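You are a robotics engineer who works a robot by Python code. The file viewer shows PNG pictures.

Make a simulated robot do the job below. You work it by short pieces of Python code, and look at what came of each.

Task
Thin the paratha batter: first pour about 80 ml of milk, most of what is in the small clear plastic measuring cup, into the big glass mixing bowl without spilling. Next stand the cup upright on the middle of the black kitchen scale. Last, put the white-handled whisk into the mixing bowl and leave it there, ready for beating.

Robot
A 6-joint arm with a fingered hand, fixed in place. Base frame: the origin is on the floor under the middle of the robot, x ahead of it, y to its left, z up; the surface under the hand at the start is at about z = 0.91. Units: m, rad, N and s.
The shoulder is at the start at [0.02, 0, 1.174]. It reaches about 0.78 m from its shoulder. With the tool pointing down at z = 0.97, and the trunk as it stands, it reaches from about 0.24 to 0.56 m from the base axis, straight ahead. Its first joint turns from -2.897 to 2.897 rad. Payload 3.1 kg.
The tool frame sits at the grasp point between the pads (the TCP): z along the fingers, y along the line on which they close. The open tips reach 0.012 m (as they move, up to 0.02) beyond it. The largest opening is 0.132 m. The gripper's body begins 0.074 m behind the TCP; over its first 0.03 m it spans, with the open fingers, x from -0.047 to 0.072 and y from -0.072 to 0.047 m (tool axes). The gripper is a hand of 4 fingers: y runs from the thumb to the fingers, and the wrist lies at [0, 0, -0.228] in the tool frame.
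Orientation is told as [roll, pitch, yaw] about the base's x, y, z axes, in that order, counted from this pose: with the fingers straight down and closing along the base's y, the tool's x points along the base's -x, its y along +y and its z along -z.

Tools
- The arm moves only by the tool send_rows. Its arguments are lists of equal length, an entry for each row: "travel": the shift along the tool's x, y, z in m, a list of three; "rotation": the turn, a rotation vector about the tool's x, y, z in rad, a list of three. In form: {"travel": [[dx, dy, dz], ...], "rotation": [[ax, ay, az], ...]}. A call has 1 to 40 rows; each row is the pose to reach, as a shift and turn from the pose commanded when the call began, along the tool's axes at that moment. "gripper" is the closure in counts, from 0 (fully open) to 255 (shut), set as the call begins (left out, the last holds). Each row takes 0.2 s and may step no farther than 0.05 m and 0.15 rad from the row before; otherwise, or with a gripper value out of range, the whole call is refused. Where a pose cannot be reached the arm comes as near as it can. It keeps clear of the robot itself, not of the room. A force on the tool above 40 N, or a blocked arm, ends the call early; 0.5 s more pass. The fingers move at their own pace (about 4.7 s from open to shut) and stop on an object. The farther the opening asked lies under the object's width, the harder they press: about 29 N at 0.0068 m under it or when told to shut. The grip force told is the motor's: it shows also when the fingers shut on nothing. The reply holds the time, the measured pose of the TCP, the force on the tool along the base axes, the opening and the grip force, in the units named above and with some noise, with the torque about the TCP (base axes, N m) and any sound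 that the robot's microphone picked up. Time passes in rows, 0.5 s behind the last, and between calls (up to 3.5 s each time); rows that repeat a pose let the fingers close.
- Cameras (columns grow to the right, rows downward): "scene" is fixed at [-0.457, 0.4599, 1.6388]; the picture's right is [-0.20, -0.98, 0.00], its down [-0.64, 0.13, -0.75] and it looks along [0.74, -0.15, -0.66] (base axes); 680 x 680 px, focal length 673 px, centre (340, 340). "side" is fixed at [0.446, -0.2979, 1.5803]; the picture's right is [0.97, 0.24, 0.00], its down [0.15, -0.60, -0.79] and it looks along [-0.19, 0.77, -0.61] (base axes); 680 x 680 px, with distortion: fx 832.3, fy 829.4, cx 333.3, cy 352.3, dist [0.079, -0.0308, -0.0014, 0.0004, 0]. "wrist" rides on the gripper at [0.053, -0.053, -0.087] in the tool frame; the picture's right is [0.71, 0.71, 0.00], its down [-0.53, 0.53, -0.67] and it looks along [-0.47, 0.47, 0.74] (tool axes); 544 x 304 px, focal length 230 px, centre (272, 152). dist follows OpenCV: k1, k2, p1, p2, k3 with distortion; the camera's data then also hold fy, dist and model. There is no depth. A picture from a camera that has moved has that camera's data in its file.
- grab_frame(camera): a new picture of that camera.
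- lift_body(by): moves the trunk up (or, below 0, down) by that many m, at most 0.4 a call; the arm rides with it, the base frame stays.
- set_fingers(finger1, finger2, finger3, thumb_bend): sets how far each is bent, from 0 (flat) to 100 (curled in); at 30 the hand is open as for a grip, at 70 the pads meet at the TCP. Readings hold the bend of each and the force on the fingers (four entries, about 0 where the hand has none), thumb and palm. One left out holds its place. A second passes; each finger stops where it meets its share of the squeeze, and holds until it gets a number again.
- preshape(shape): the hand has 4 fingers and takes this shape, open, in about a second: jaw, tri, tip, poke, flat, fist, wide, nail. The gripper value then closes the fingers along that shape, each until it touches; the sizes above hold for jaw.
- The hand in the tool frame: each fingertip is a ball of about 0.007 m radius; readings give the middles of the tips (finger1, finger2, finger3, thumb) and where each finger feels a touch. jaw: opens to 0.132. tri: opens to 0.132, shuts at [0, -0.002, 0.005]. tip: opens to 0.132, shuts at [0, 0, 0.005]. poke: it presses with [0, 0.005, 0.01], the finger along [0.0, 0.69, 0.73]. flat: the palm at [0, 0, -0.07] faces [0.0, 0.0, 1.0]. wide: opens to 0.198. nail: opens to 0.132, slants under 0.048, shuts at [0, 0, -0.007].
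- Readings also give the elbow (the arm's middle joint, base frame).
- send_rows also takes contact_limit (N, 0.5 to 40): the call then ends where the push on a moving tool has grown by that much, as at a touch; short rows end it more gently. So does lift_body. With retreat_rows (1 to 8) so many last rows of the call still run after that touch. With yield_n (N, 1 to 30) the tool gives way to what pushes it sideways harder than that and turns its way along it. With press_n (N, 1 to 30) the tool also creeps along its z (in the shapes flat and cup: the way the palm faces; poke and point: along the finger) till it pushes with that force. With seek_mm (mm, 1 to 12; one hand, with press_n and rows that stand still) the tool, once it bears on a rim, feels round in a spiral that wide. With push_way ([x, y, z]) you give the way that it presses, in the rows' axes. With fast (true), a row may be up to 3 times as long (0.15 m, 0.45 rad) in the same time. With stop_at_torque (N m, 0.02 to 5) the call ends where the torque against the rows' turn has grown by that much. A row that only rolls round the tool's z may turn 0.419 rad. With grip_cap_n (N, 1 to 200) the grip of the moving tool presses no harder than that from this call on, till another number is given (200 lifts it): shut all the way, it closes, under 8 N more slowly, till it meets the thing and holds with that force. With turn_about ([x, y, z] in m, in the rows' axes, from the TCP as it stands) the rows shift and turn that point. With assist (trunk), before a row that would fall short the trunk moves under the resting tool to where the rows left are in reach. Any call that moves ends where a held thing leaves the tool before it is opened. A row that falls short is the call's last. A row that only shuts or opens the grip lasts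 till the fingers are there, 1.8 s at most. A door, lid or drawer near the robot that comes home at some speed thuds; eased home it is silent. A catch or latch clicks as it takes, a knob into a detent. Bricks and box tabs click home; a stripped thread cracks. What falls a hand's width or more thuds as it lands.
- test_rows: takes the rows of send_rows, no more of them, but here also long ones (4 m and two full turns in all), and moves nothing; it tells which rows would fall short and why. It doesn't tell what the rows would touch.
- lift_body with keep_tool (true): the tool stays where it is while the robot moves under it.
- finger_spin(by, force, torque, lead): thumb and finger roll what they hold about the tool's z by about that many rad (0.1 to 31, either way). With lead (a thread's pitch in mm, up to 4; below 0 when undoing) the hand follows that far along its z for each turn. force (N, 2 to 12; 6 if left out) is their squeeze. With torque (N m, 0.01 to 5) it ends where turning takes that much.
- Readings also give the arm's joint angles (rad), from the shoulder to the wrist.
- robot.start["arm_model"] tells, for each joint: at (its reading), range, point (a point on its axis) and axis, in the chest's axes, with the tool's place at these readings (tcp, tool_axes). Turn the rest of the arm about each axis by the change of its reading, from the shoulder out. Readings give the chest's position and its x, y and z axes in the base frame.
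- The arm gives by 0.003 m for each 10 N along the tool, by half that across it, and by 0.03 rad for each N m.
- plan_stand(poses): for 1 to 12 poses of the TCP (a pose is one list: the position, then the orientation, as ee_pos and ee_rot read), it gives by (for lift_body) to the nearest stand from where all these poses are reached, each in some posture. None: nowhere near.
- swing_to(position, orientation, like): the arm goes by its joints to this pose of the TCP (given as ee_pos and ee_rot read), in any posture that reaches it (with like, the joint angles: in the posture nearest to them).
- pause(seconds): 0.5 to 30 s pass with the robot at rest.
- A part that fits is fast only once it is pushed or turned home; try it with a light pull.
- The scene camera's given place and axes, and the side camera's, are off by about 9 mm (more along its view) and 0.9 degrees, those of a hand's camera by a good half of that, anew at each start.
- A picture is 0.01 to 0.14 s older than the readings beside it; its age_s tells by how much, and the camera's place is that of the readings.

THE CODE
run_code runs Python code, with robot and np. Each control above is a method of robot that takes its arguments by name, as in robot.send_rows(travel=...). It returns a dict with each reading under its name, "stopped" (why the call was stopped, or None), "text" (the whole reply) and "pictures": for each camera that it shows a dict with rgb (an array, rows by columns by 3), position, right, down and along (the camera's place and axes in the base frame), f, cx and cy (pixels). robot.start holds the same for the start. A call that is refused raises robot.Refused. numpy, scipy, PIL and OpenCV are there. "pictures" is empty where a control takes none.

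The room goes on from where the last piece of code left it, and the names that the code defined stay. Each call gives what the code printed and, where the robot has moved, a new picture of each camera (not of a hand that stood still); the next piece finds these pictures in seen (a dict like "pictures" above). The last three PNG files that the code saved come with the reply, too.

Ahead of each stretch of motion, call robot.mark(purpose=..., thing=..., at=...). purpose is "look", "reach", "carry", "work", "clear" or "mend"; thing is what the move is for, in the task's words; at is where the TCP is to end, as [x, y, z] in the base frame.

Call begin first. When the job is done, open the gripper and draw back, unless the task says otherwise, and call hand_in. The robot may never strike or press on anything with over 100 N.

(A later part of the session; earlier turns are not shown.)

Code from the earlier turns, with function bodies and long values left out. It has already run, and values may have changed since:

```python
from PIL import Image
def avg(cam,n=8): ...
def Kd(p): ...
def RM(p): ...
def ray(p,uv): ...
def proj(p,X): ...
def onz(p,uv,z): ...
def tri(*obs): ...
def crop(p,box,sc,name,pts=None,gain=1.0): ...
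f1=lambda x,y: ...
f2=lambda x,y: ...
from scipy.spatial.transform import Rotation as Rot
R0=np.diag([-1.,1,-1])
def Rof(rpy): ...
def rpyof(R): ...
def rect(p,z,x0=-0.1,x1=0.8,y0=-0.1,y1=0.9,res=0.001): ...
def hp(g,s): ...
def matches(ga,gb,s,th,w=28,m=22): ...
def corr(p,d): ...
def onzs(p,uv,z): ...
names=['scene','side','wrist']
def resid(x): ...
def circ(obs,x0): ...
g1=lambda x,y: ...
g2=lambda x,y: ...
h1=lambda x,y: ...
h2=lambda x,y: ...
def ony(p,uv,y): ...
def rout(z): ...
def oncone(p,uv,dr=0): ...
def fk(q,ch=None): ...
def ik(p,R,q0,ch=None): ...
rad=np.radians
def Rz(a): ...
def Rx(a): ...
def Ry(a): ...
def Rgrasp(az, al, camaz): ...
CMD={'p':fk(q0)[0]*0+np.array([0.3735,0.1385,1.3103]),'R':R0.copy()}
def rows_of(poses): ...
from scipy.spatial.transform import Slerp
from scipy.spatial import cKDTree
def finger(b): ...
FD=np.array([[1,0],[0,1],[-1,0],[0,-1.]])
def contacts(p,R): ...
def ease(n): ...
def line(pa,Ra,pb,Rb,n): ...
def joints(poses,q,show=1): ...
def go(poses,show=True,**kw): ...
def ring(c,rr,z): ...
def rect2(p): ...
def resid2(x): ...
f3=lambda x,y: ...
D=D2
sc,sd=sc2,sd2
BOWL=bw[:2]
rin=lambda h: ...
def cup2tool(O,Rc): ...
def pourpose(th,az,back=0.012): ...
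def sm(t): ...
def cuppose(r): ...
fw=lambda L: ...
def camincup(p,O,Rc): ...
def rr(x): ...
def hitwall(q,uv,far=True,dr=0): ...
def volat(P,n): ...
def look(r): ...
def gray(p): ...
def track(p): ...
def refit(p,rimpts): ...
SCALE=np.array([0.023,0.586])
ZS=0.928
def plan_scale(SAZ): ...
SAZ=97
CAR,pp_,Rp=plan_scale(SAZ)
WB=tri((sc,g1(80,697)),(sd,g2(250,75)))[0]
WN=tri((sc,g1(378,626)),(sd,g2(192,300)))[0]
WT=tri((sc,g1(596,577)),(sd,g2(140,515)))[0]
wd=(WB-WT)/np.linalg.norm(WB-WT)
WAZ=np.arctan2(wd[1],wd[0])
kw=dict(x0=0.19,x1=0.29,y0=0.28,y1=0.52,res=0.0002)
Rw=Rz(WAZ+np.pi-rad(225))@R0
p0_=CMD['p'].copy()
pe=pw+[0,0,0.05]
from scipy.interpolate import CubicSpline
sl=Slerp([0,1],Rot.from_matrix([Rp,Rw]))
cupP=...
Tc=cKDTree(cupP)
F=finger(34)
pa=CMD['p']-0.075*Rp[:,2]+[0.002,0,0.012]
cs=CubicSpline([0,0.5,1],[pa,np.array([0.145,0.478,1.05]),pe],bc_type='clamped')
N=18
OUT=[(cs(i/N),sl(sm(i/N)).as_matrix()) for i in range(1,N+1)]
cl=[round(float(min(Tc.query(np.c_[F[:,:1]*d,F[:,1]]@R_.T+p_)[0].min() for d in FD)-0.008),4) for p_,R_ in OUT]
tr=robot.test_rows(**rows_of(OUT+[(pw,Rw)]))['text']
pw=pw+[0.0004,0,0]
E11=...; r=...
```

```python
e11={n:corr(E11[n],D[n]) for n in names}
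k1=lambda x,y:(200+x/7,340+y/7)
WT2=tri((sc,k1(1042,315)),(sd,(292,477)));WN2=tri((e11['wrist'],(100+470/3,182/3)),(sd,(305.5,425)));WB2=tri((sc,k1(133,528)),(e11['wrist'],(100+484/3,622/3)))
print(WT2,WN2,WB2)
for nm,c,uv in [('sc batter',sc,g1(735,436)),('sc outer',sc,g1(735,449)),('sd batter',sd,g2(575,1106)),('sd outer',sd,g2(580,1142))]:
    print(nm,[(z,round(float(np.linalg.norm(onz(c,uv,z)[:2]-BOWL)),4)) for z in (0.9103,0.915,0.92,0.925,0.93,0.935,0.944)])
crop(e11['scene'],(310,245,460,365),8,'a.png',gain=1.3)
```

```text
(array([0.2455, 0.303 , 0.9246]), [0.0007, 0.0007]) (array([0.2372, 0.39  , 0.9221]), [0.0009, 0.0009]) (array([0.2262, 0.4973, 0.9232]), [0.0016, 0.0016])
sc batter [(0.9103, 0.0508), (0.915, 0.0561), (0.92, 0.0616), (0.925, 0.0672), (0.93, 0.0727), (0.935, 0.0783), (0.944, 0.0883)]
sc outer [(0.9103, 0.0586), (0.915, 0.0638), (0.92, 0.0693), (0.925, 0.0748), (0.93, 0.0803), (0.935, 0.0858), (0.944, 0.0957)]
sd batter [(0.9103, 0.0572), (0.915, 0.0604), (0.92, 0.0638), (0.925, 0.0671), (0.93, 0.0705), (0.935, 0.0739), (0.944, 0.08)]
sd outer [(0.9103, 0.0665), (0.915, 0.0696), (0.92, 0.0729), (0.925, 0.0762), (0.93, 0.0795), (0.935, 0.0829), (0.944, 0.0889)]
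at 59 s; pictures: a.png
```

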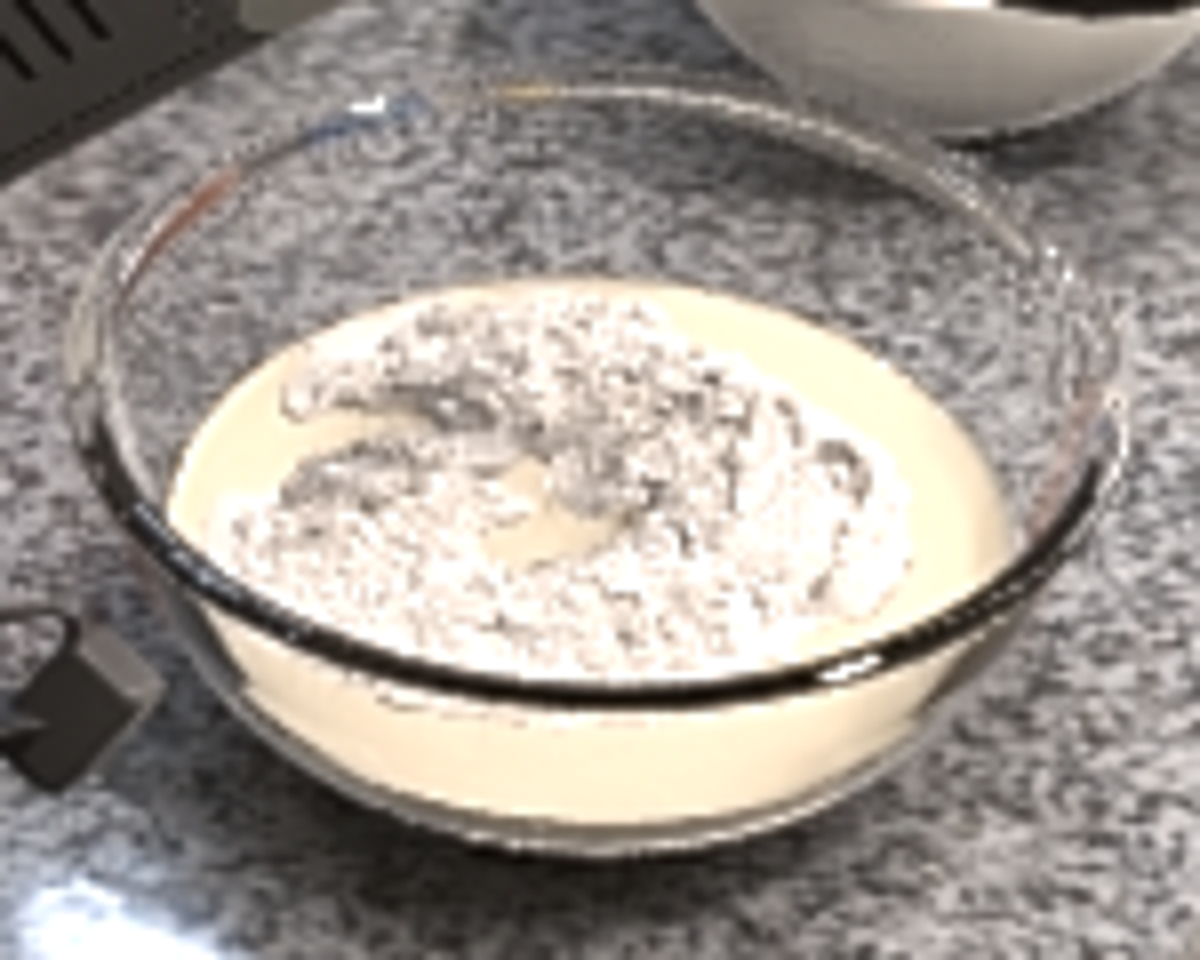

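```python
wt=np.array([0.2458,0.303,0.9255]);wb=np.array([0.226,0.4965,0.9212]);wd=(wb-wt)/np.linalg.norm(wb-wt);WAZ=np.arctan2(wd[1],wd[0]);el0=np.arcsin(wd[2])
wt_t=Rw.T@(wt-pw);wd_t=Rw.T@wd
hx=np.array([np.cos(WAZ),np.sin(WAZ),0]);axr=np.cross(hx,[0,0,1.])
def Rwh(el): return Rot.from_rotvec(axr*(el-el0)).as_matrix()@Rw
EL=rad(28.8);Rf=Rwh(EL);hc=np.r_[BOWL,0.931]-0.028*hx;pf=hc-Rf@(wt_t+0.018*wd_t);print(pf,Rf@wd_t)
bp=np.array([(0,.915),(.045,.915),(.06,.92),(.067,.925),(.072,.93),(.083,.944),(.094,.968),(.1005,.989),(.103,.991),(.106,.989),(.1,.968),(.089,.944),(.07,.92),(.05,.91)])
bp=np.vstack([np.linspace(a,b,30) for a,b in zip(bp[:-1],bp[1:])]);Tb=cKDTree(bp)
ss=np.linspace(0.016,0.19,60);wr_=np.interp(ss,[0.016,0.028,0.065,0.084,0.088,0.19],[0.016,0.016,0.005,0.005,0.011,0.010])
def wclear(p,R):
    W=(wt_t+ss[:,None]*wd_t)@R.T+p;d=Tb.query(np.c_[np.linalg.norm(W[:,:2]-BOWL,axis=1),W[:,2]])[0]-wr_;return round(float(d[:20].min()),4),round(float(d[20:].min()),4)
print(wclear(pf,Rf))
pe=pf+[0,0,0.06];N=22;WP=[]
for i in range(1,N+1):
    t=i/N;p=pw+(pe-pw)*sm((t-0.17)/0.8);p[2]=pw[2]+(1.058-pw[2])*sm(t/0.5)+(pe[2]-1.058)*sm((t-0.7)/0.3)
    WP.append((p,Rwh(el0+(EL-el0)*sm((t-0.42)/0.58))))
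print([wclear(*x) for x in WP]);joints(WP+[(pf,Rf)],np.array(r['joint angles']),4)
tr=robot.test_rows(**rows_of(WP+[(pf-[0,0,0.01],Rf)]))['text'];print(tr)
if tr.startswith('every') and min(min(wclear(*x)) for x in WP)>0.02:
    robot.mark(purpose='carry',thing='white-handled whisk into the mixing bowl',at=[float(x) for x in pf])
    r=go(WP)
    E12={c:avg(c,5) for c in names};e12={n:corr(E12[n],D[n]) for n in names}
    ax=(wt_t+np.linspace(0,0.195,14)[:,None]*wd_t)@Rof(r['ee_rot']).T+r['ee_pos']
    crop(e12['scene'],(270,200,470,370),6,'a.png',proj(e12['scene'],ax),1.3)
    crop(e12['side'],(270,340,540,650),4,'b.png',proj(e12['side'],ax),1.2)
```

```text
[0.3726 0.2821 0.9866] [-0.0892  0.8718  0.4818]
(-0.001, 0.0003)
[(0.0621, 0.1149), (0.0586, 0.1123), (0.0542, 0.1088), (0.0498, 0.1045), (0.0431, 0.099), (0.0378, 0.093), (0.0361, 0.0875), (0.0386, 0.0829), (0.0428, 0.0791), (0.0467, 0.0747), (0.047, 0.0674), (0.0458, 0.0583), (0.0482, 0.0509), (0.0533, 0.0473), (0.0569, 0.0476), (0.0627, 0.0494), (0.0666, 0.051), (0.0634, 0.0523), (0.0585, 0.053), (0.0543, 0.0533), (0.0519, 0.053), (0.0516, 0.0526)]
0 [0.2354 0.4297 0.9293] [-1.1077  0.9829  0.      1.2572 -0.0001  0.9015 -1.3539] 0.0000 dq 0.01
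4 [0.2375 0.4276 0.9831] [-1.1019  0.871   0.      1.2565 -0.      1.014  -1.3596] 0.0000 dq 0.04
8 [0.2649 0.398  1.0465] [-1.0208  0.7245  0.      1.2801 -0.      1.1369 -1.4408] 0.0000 dq 0.03
12 [0.3094 0.3501 1.058 ] [-0.8406  0.5965  0.      1.466   0.096   1.0071 -1.6694] 0.0000 dq 0.08
16 [0.3517 0.3046 1.0563] [-0.5912  0.5211  0.      1.6499  0.4115  0.8461 -2.1261] 0.0000 dq 0.13
20 [0.3724 0.2823 1.0473] [-0.4383  0.5446  0.      1.716   0.6868  0.8241 -2.4857] 0.0000 dq 0.05
22 [0.3726 0.2821 0.9866] [-0.4334  0.679   0.      1.7521  0.8212  0.7038 -2.6674] 0.0000 dq 0.16
every row is in reach
fingertips at the last pose, as now bent (base frame): [[0.359, 0.27, 0.965], [0.357, 0.297, 0.981], [0.384, 0.297, 0.981], [0.386, 0.276, 0.967]]
time: 64.3
ee_pos: [0.3733, 0.2821, 1.0452]
ee_rot: [0.385, -0.365, 0.823]
force: [-0.3, -0.7, -0.5]
ft_torque: [0.02, 0.02, 0.01]
opening: 0.0257
gripper_force: 12.0
shape: jaw
bend: [61.0, 62.0, 63.0, 63.0]
finger forces: [12.2, 12.5, 10.7, 0.0, 14.0, 0.0]
fingertips: [[0.0219, 0.0004, 0.0051], [-0.0004, 0.0205, 0.0049], [-0.0179, 0.0, 0.0048], [-0.0001, -0.0171, 0.0052]]
touch: [[0.0184, -0.003, 0.0055], [-0.0028, 0.0182, 0.0044], [-0.0147, 0.003, 0.0042], [0.0032, -0.0155, 0.005]]
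joint angles: [-0.435, 0.543, 0.0, 1.719, 0.702, 0.826, -2.506]
elbow: [0.1738, 0.0711, 1.3922]
joints allow a turn about the tool's z of: [5.411, -0.524]
trunk travel left (down, up): [-0.299, 0.087]
chest position: [0.0003, 0.0007, 1.173]
chest axes: [[1.0, 0.0, -0.0011], [0.0, 1.0, -0.0013], [0.0011, 0.0013, 1.0]]
err [ 0.0007  0.     -0.0014] [-0.0003 -0.0026  0.0034]
at 64 s; pictures: scene, wrist, side, a.png, b.png
```

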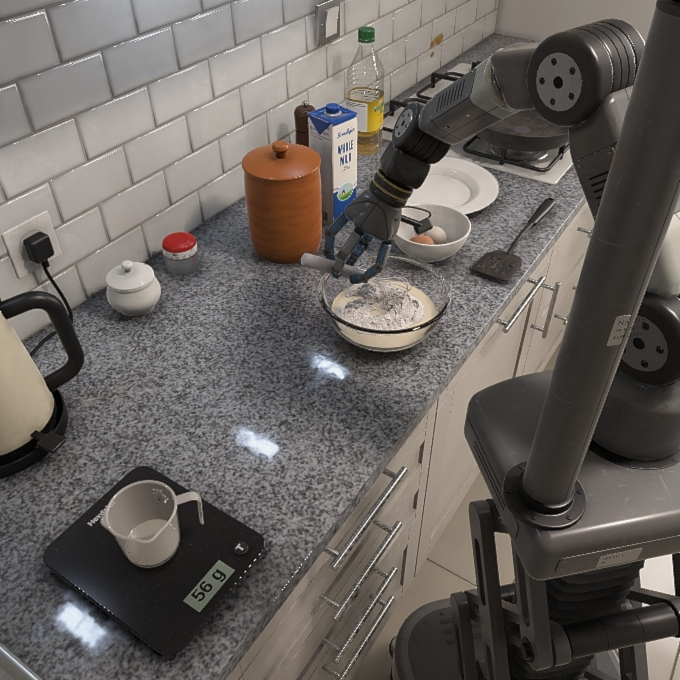

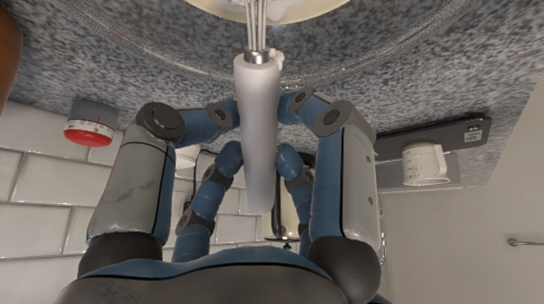

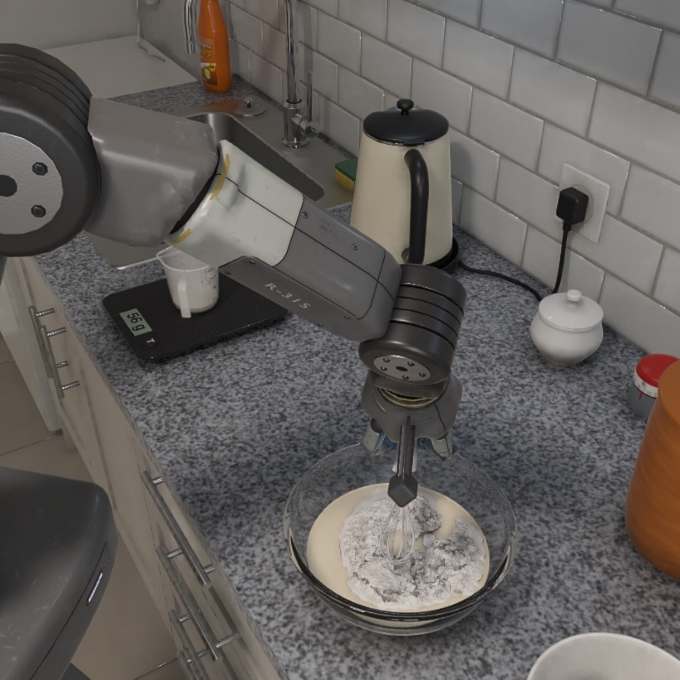

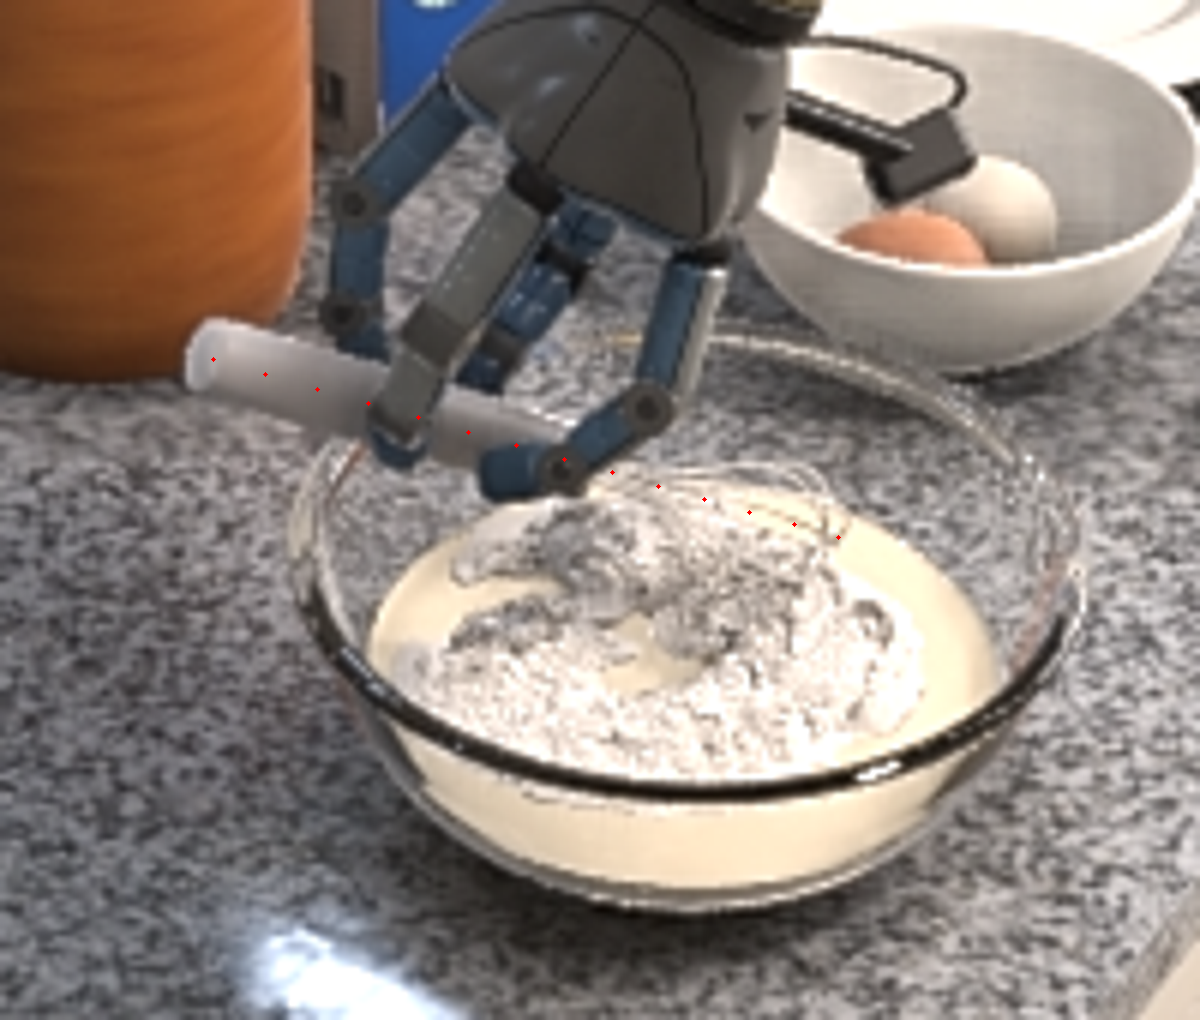

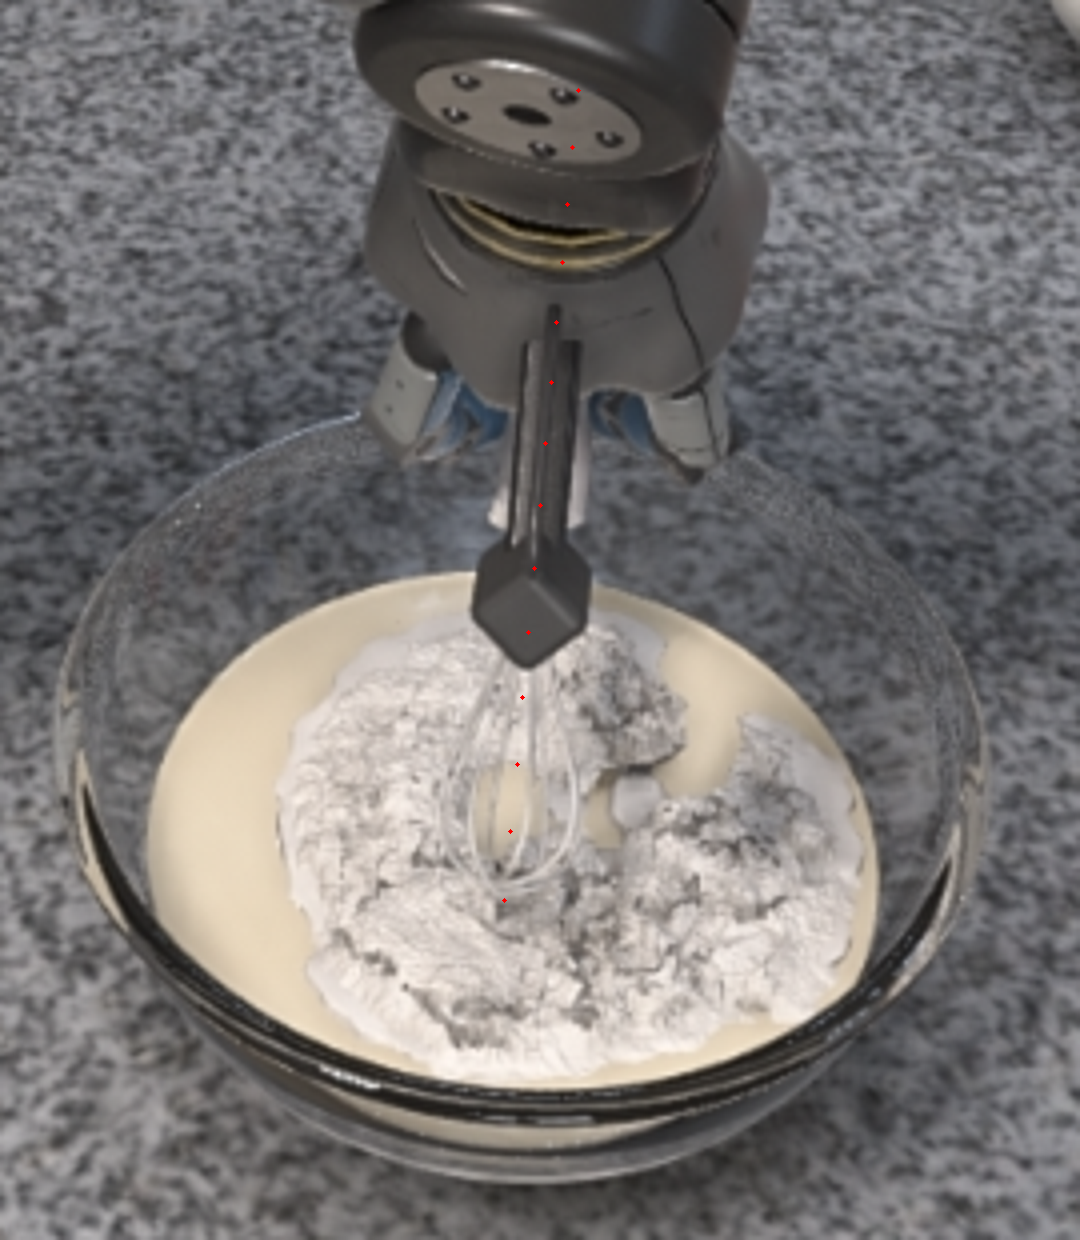

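```python
p=CMD['p'].copy()
ds=[0.003]+list(np.arange(0.008,0.0531,0.005))+list(np.arange(0.055,0.0671,0.0015))
r=go([(p-[0,0,d],Rf) for d in ds],contact_limit=1.5)
def wlook(r):
    E={c:avg(c,5) for c in names};e={n:corr(E[n],D[n]) for n in names}
    crop(e['scene'],(270,220,470,370),6,'a.png',gain=1.3)
    crop(e['side'],(270,370,540,650),4,'b.png',gain=1.2)
    crop(e['wrist'],(100,0,444,250),3,'c.png',gain=1.3);return e
e13=wlook(r);print(wclear(np.array(r['ee_pos']),Rof(r['ee_rot'])))
```

```text
time: 67.9
ee_pos: [0.3727, 0.2824, 0.9905]
ee_rot: [0.385, -0.365, 0.823]
force: [-0.4, -0.6, 0.0]
ft_torque: [0.0, -0.02, 0.03]
opening: 0.0257
gripper_force: 12.0
shape: jaw
bend: [61.0, 62.0, 63.0, 63.0]
finger forces: [12.7, 11.4, 9.6, 0.0, 14.5, 0.0]
fingertips: [[0.0219, 0.0004, 0.0051], [-0.0005, 0.0212, 0.004], [-0.0182, -0.0005, 0.0035], [-0.0001, -0.0171, 0.0052]]
touch: [[0.0188, -0.0027, 0.004], [-0.0029, 0.018, 0.0049], [-0.0162, 0.0028, 0.0038], [0.0022, -0.0144, 0.0048]]
joint angles: [-0.433, 0.665, 0.0, 1.752, 0.812, 0.714, -2.66]
elbow: [0.1976, 0.0816, 1.3721]
joints allow a turn about the tool's z of: [5.585, -0.349]
trunk travel left (down, up): [-0.299, 0.087]
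chest position: [0.0003, 0.0006, 1.173]
chest axes: [[1.0, 0.0, -0.0011], [0.0, 1.0, -0.0012], [0.0011, 0.0012, 1.0]]
stopped in row 16: the force on the tool changed by as much as was asked; the commanded pose now lies on the row's line, as far along as the tool got
err [0.0001 0.0003 0.0109] [-0.0003 -0.0026  0.0034]
(0.003, 0.0035)
at 69 s; pictures: scene, wrist, side, a.png, b.png, c.png
```

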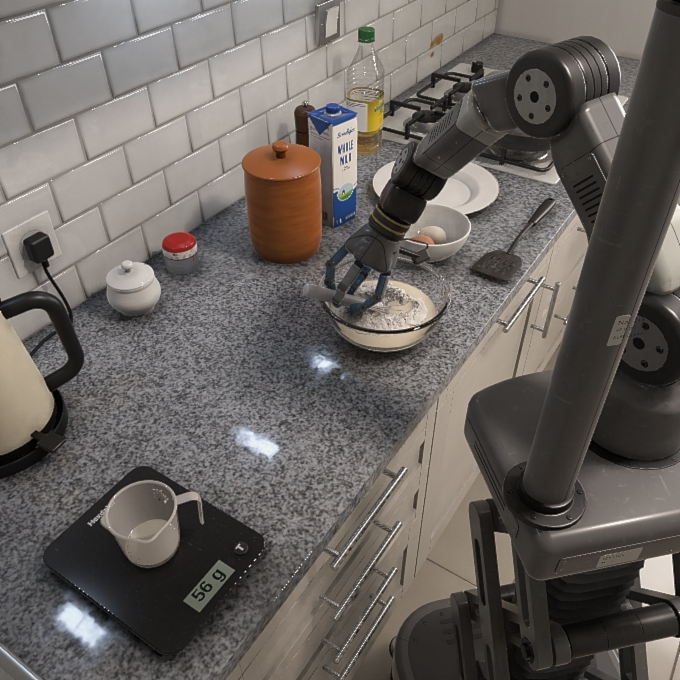

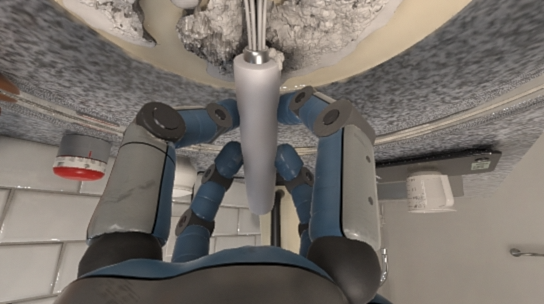

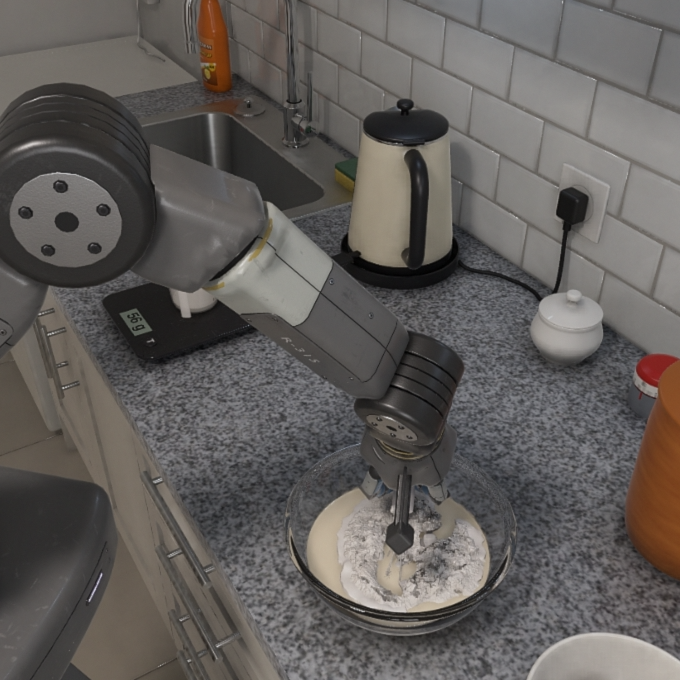

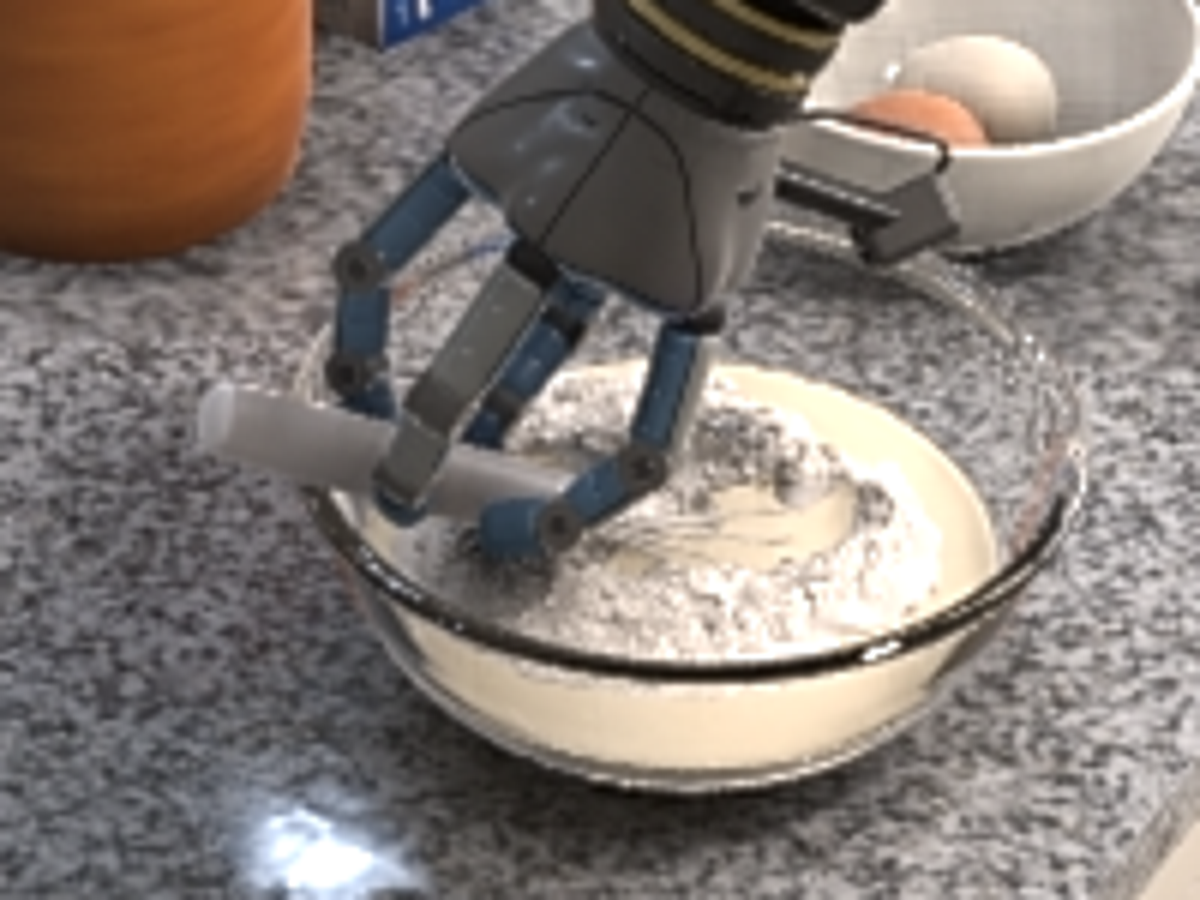

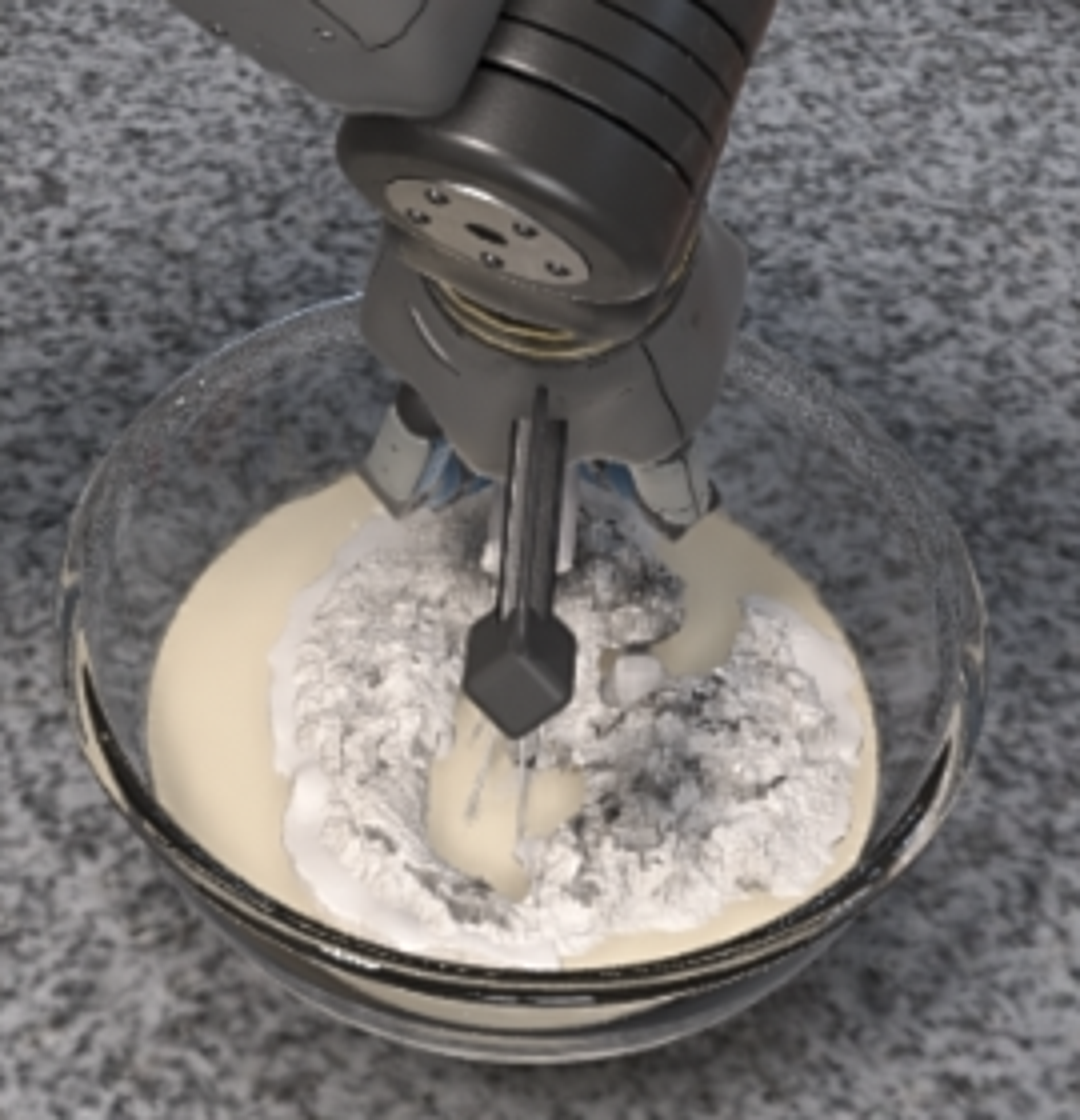

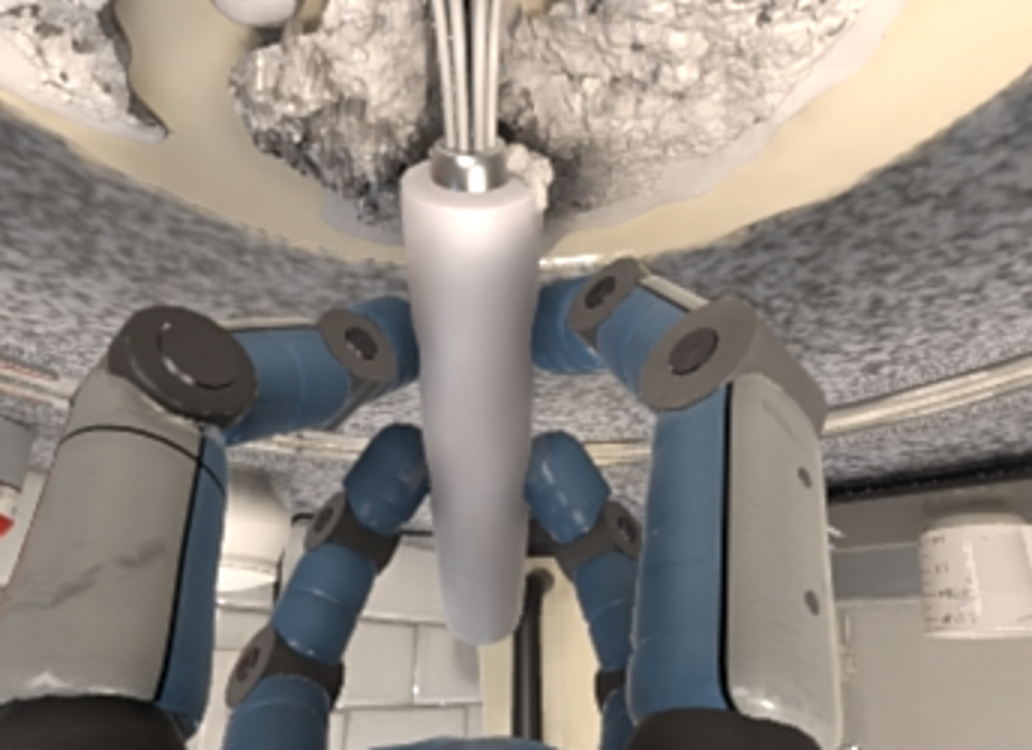

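```python
CMD['R']=Rf.copy()
pback=CMD['p']-0.07*Rf[:,2]+[0,0,0.09]
robot.mark(purpose='clear',thing='white-handled whisk',at=[float(x) for x in pback])
r=go([(CMD['p'],CMD['R'])],gripper=158)
e14=wlook(r)
```

```text
time: 70.1
ee_pos: [0.3726, 0.2827, 0.9901]
ee_rot: [0.385, -0.365, 0.823]
force: [0.4, 0.2, 0.1]
mean force: [0.01, -0.27, 0.1]
ft_torque: [0.0, 0.01, 0.0]
opening: 0.052
gripper_force: 0.1
shape: jaw
bend: [55.0, 55.0, 55.0, 54.0]
finger forces: [0.0, 0.0, 0.0, 0.0, 0.0, 0.1]
fingertips: [[0.0315, 0.0006, 0.0047], [-0.0001, 0.032, 0.0048], [-0.0323, -0.0005, 0.0051], [-0.0001, -0.0321, 0.0047]]
joint angles: [-0.433, 0.665, 0.0, 1.754, 0.812, 0.712, -2.66]
elbow: [0.1976, 0.0816, 1.3721]
joints allow a turn about the tool's z of: [5.585, -0.349]
trunk travel left (down, up): [-0.299, 0.087]
chest position: [0.0003, 0.0007, 1.173]
chest axes: [[1.0, 0.0, -0.0012], [0.0, 1.0, -0.0013], [0.0012, 0.0013, 1.0]]
err [-0.0001  0.0003 -0.0004] [-0.0003 -0.0026  0.0034]
at 70 s; pictures: scene, wrist, side, a.png, b.png, c.png
```

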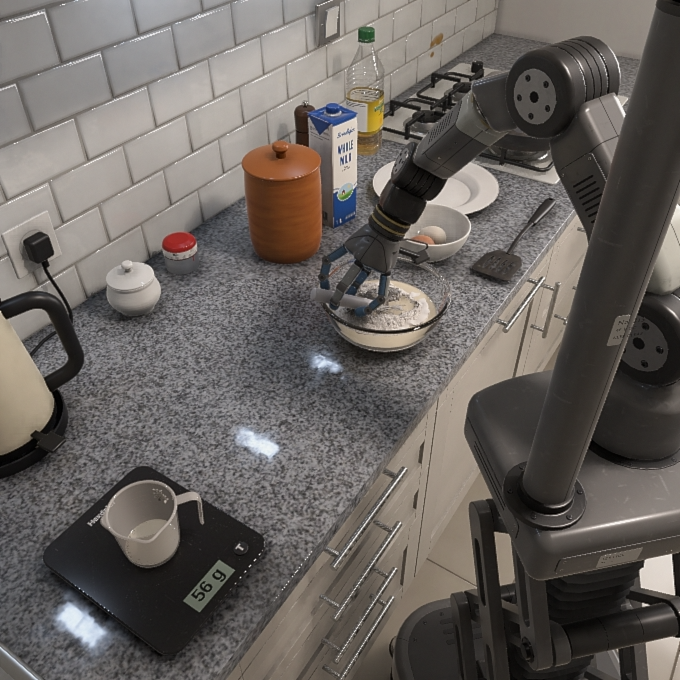

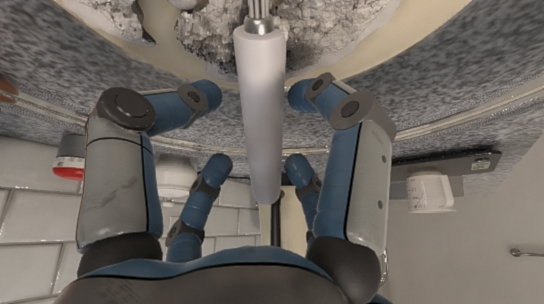

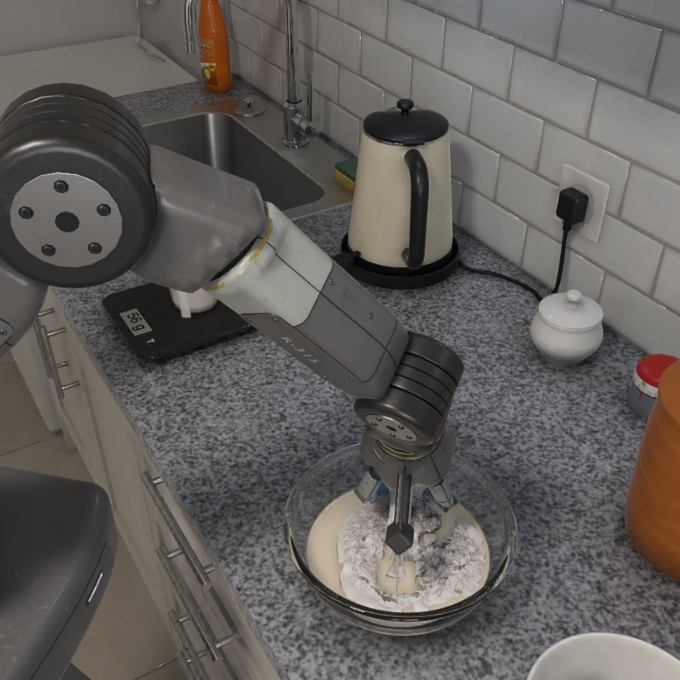

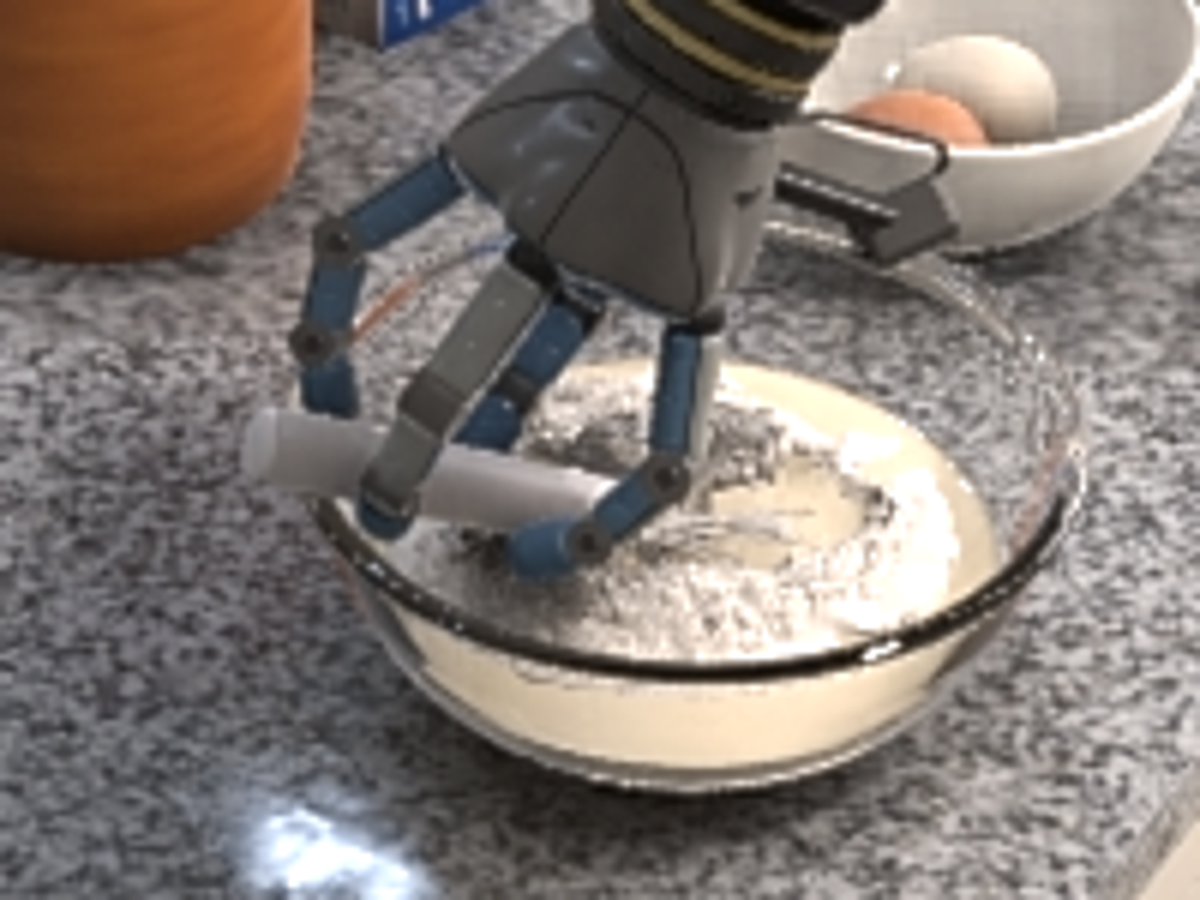

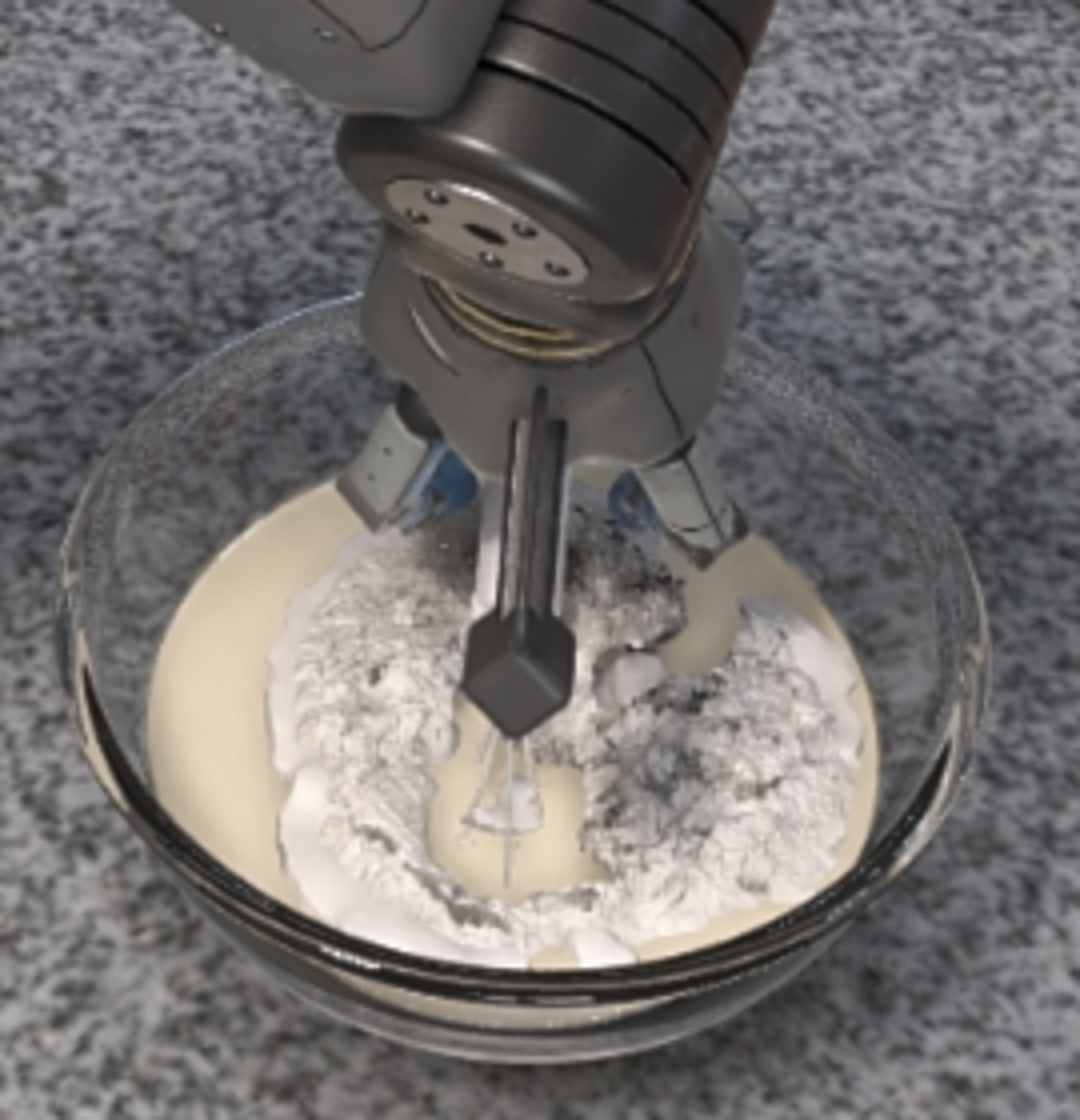

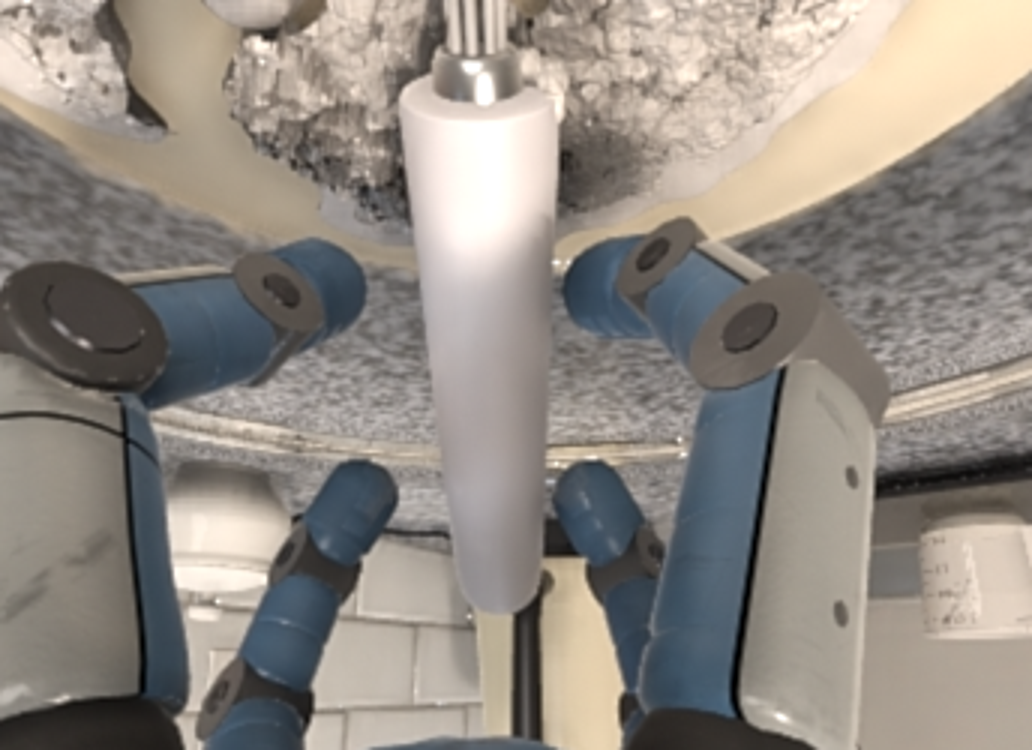

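```python
w_=avg('wrist',4);print('moved since',np.abs(w_['rgb'][20:210,225:295]-e14['wrist']['rgb'][20:210,225:295]).mean())
pa=CMD['p']-0.04*Rf[:,2]+[0,0,0.015];pb=pa+[-0.02,-0.01,0.12];Rb=Rwh(rad(10))
L1=line(CMD['p'],Rf,pa,Rf,6);L2=line(pa,Rf,pb,Rb,10)
tr=robot.test_rows(**rows_of(L1+L2))['text'];print(tr)
if tr.startswith('every'):
    robot.mark(purpose='clear',thing='white-handled whisk',at=[float(x) for x in pb])
    r=go(L1,show=False);print(r['stopped'],r['finger forces'])
    r=go(L2,gripper=0)
```

```text
moved since 3.393417293233082
every row is in reach
fingertips at the last pose, as now bent (base frame): [[0.335, 0.229, 1.151], [0.33, 0.273, 1.16], [0.375, 0.278, 1.16], [0.38, 0.234, 1.151]]
err [0.0016 0.0009 0.0004] [-0.0003 -0.0026  0.0034]
None [0.0, 0.0, 0.0, 0.0, 0.0, 0.0]
time: 74.2
ee_pos: [0.3565, 0.2537, 1.1613]
ee_rot: [0.137, -0.138, 0.887]
force: [0.0, -0.1, 0.1]
ft_torque: [-0.01, 0.02, -0.01]
opening: 0.1316
gripper_force: 0.1
shape: jaw
bend: [30.0, 30.0, 30.0, 30.0]
finger forces: [0.0, 0.1, 0.0, 0.0, 0.1, 0.0]
fingertips: [[0.0717, 0.0006, 0.0046], [0.0001, 0.0729, 0.0059], [-0.0727, 0.0001, 0.0049], [0.0003, -0.073, 0.0052]]
joint angles: [-0.55, 0.358, 0.0, 1.459, 0.187, 1.244, -1.97]
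elbow: [0.1297, 0.0676, 1.4191]
joints allow a turn about the tool's z of: [4.887, -1.047]
trunk travel left (down, up): [-0.299, 0.087]
chest position: [0.0001, 0.0007, 1.173]
chest axes: [[1.0, 0.0, -0.0009], [0.0, 1.0, -0.0013], [0.0009, 0.0013, 1.0]]
err [0.0018 0.0012 0.0012] [-0.0024 -0.0012  0.0055]
at 74 s; pictures: scene, wrist, side
```

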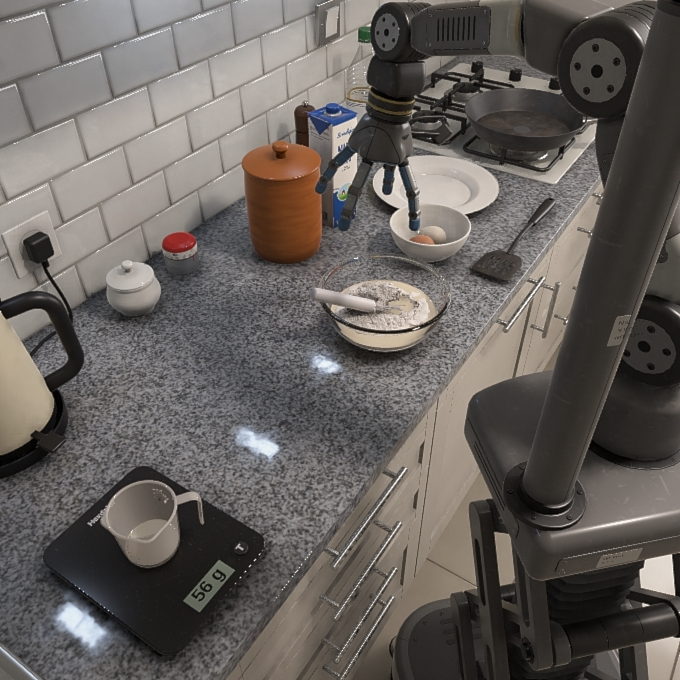

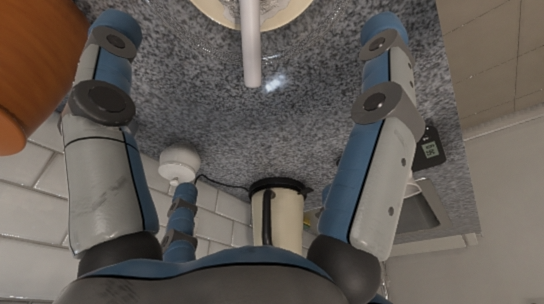

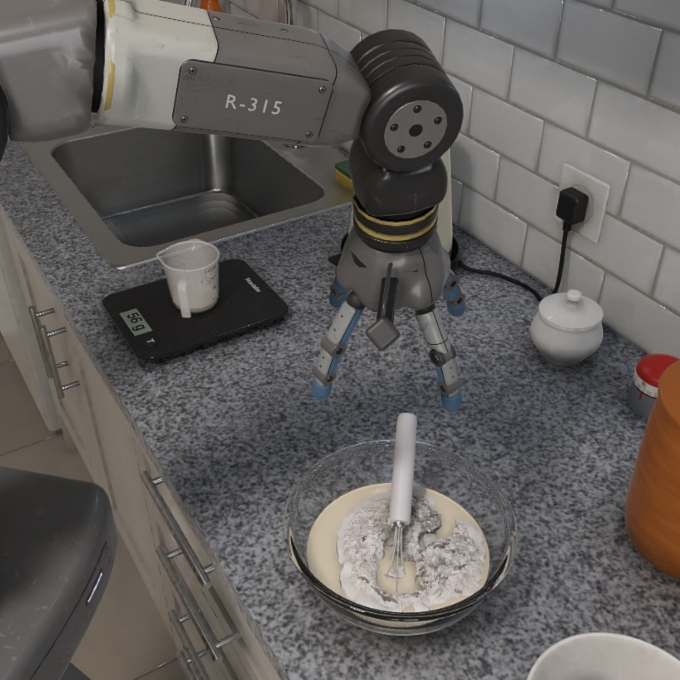

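```python
EF={c:avg(c,8) for c in names};ef={n:corr(EF[n],D[n]) for n in names}
crop(ef['scene'],(280,230,470,370),6,'a.png',gain=1.3)
crop(ef['scene'],(90,465,215,580),9,'b.png',proj(ef['scene'],np.vstack([ring([0.022,0.585],0.0375,ZS+0.0765),ring([0.022,0.585],0.030,ZS+0.0105)])),1.4)
crop(ef['side'],(260,380,560,660),4,'c.png',gain=1.2)
print(volat(np.array([0,0,0.036]),np.array([0,0,1.]))-volat(np.array([0,0,0.0105]),np.array([0,0,1.])))
```

```text
79.5185
at 74 s; pictures: a.png, b.png, c.png
```

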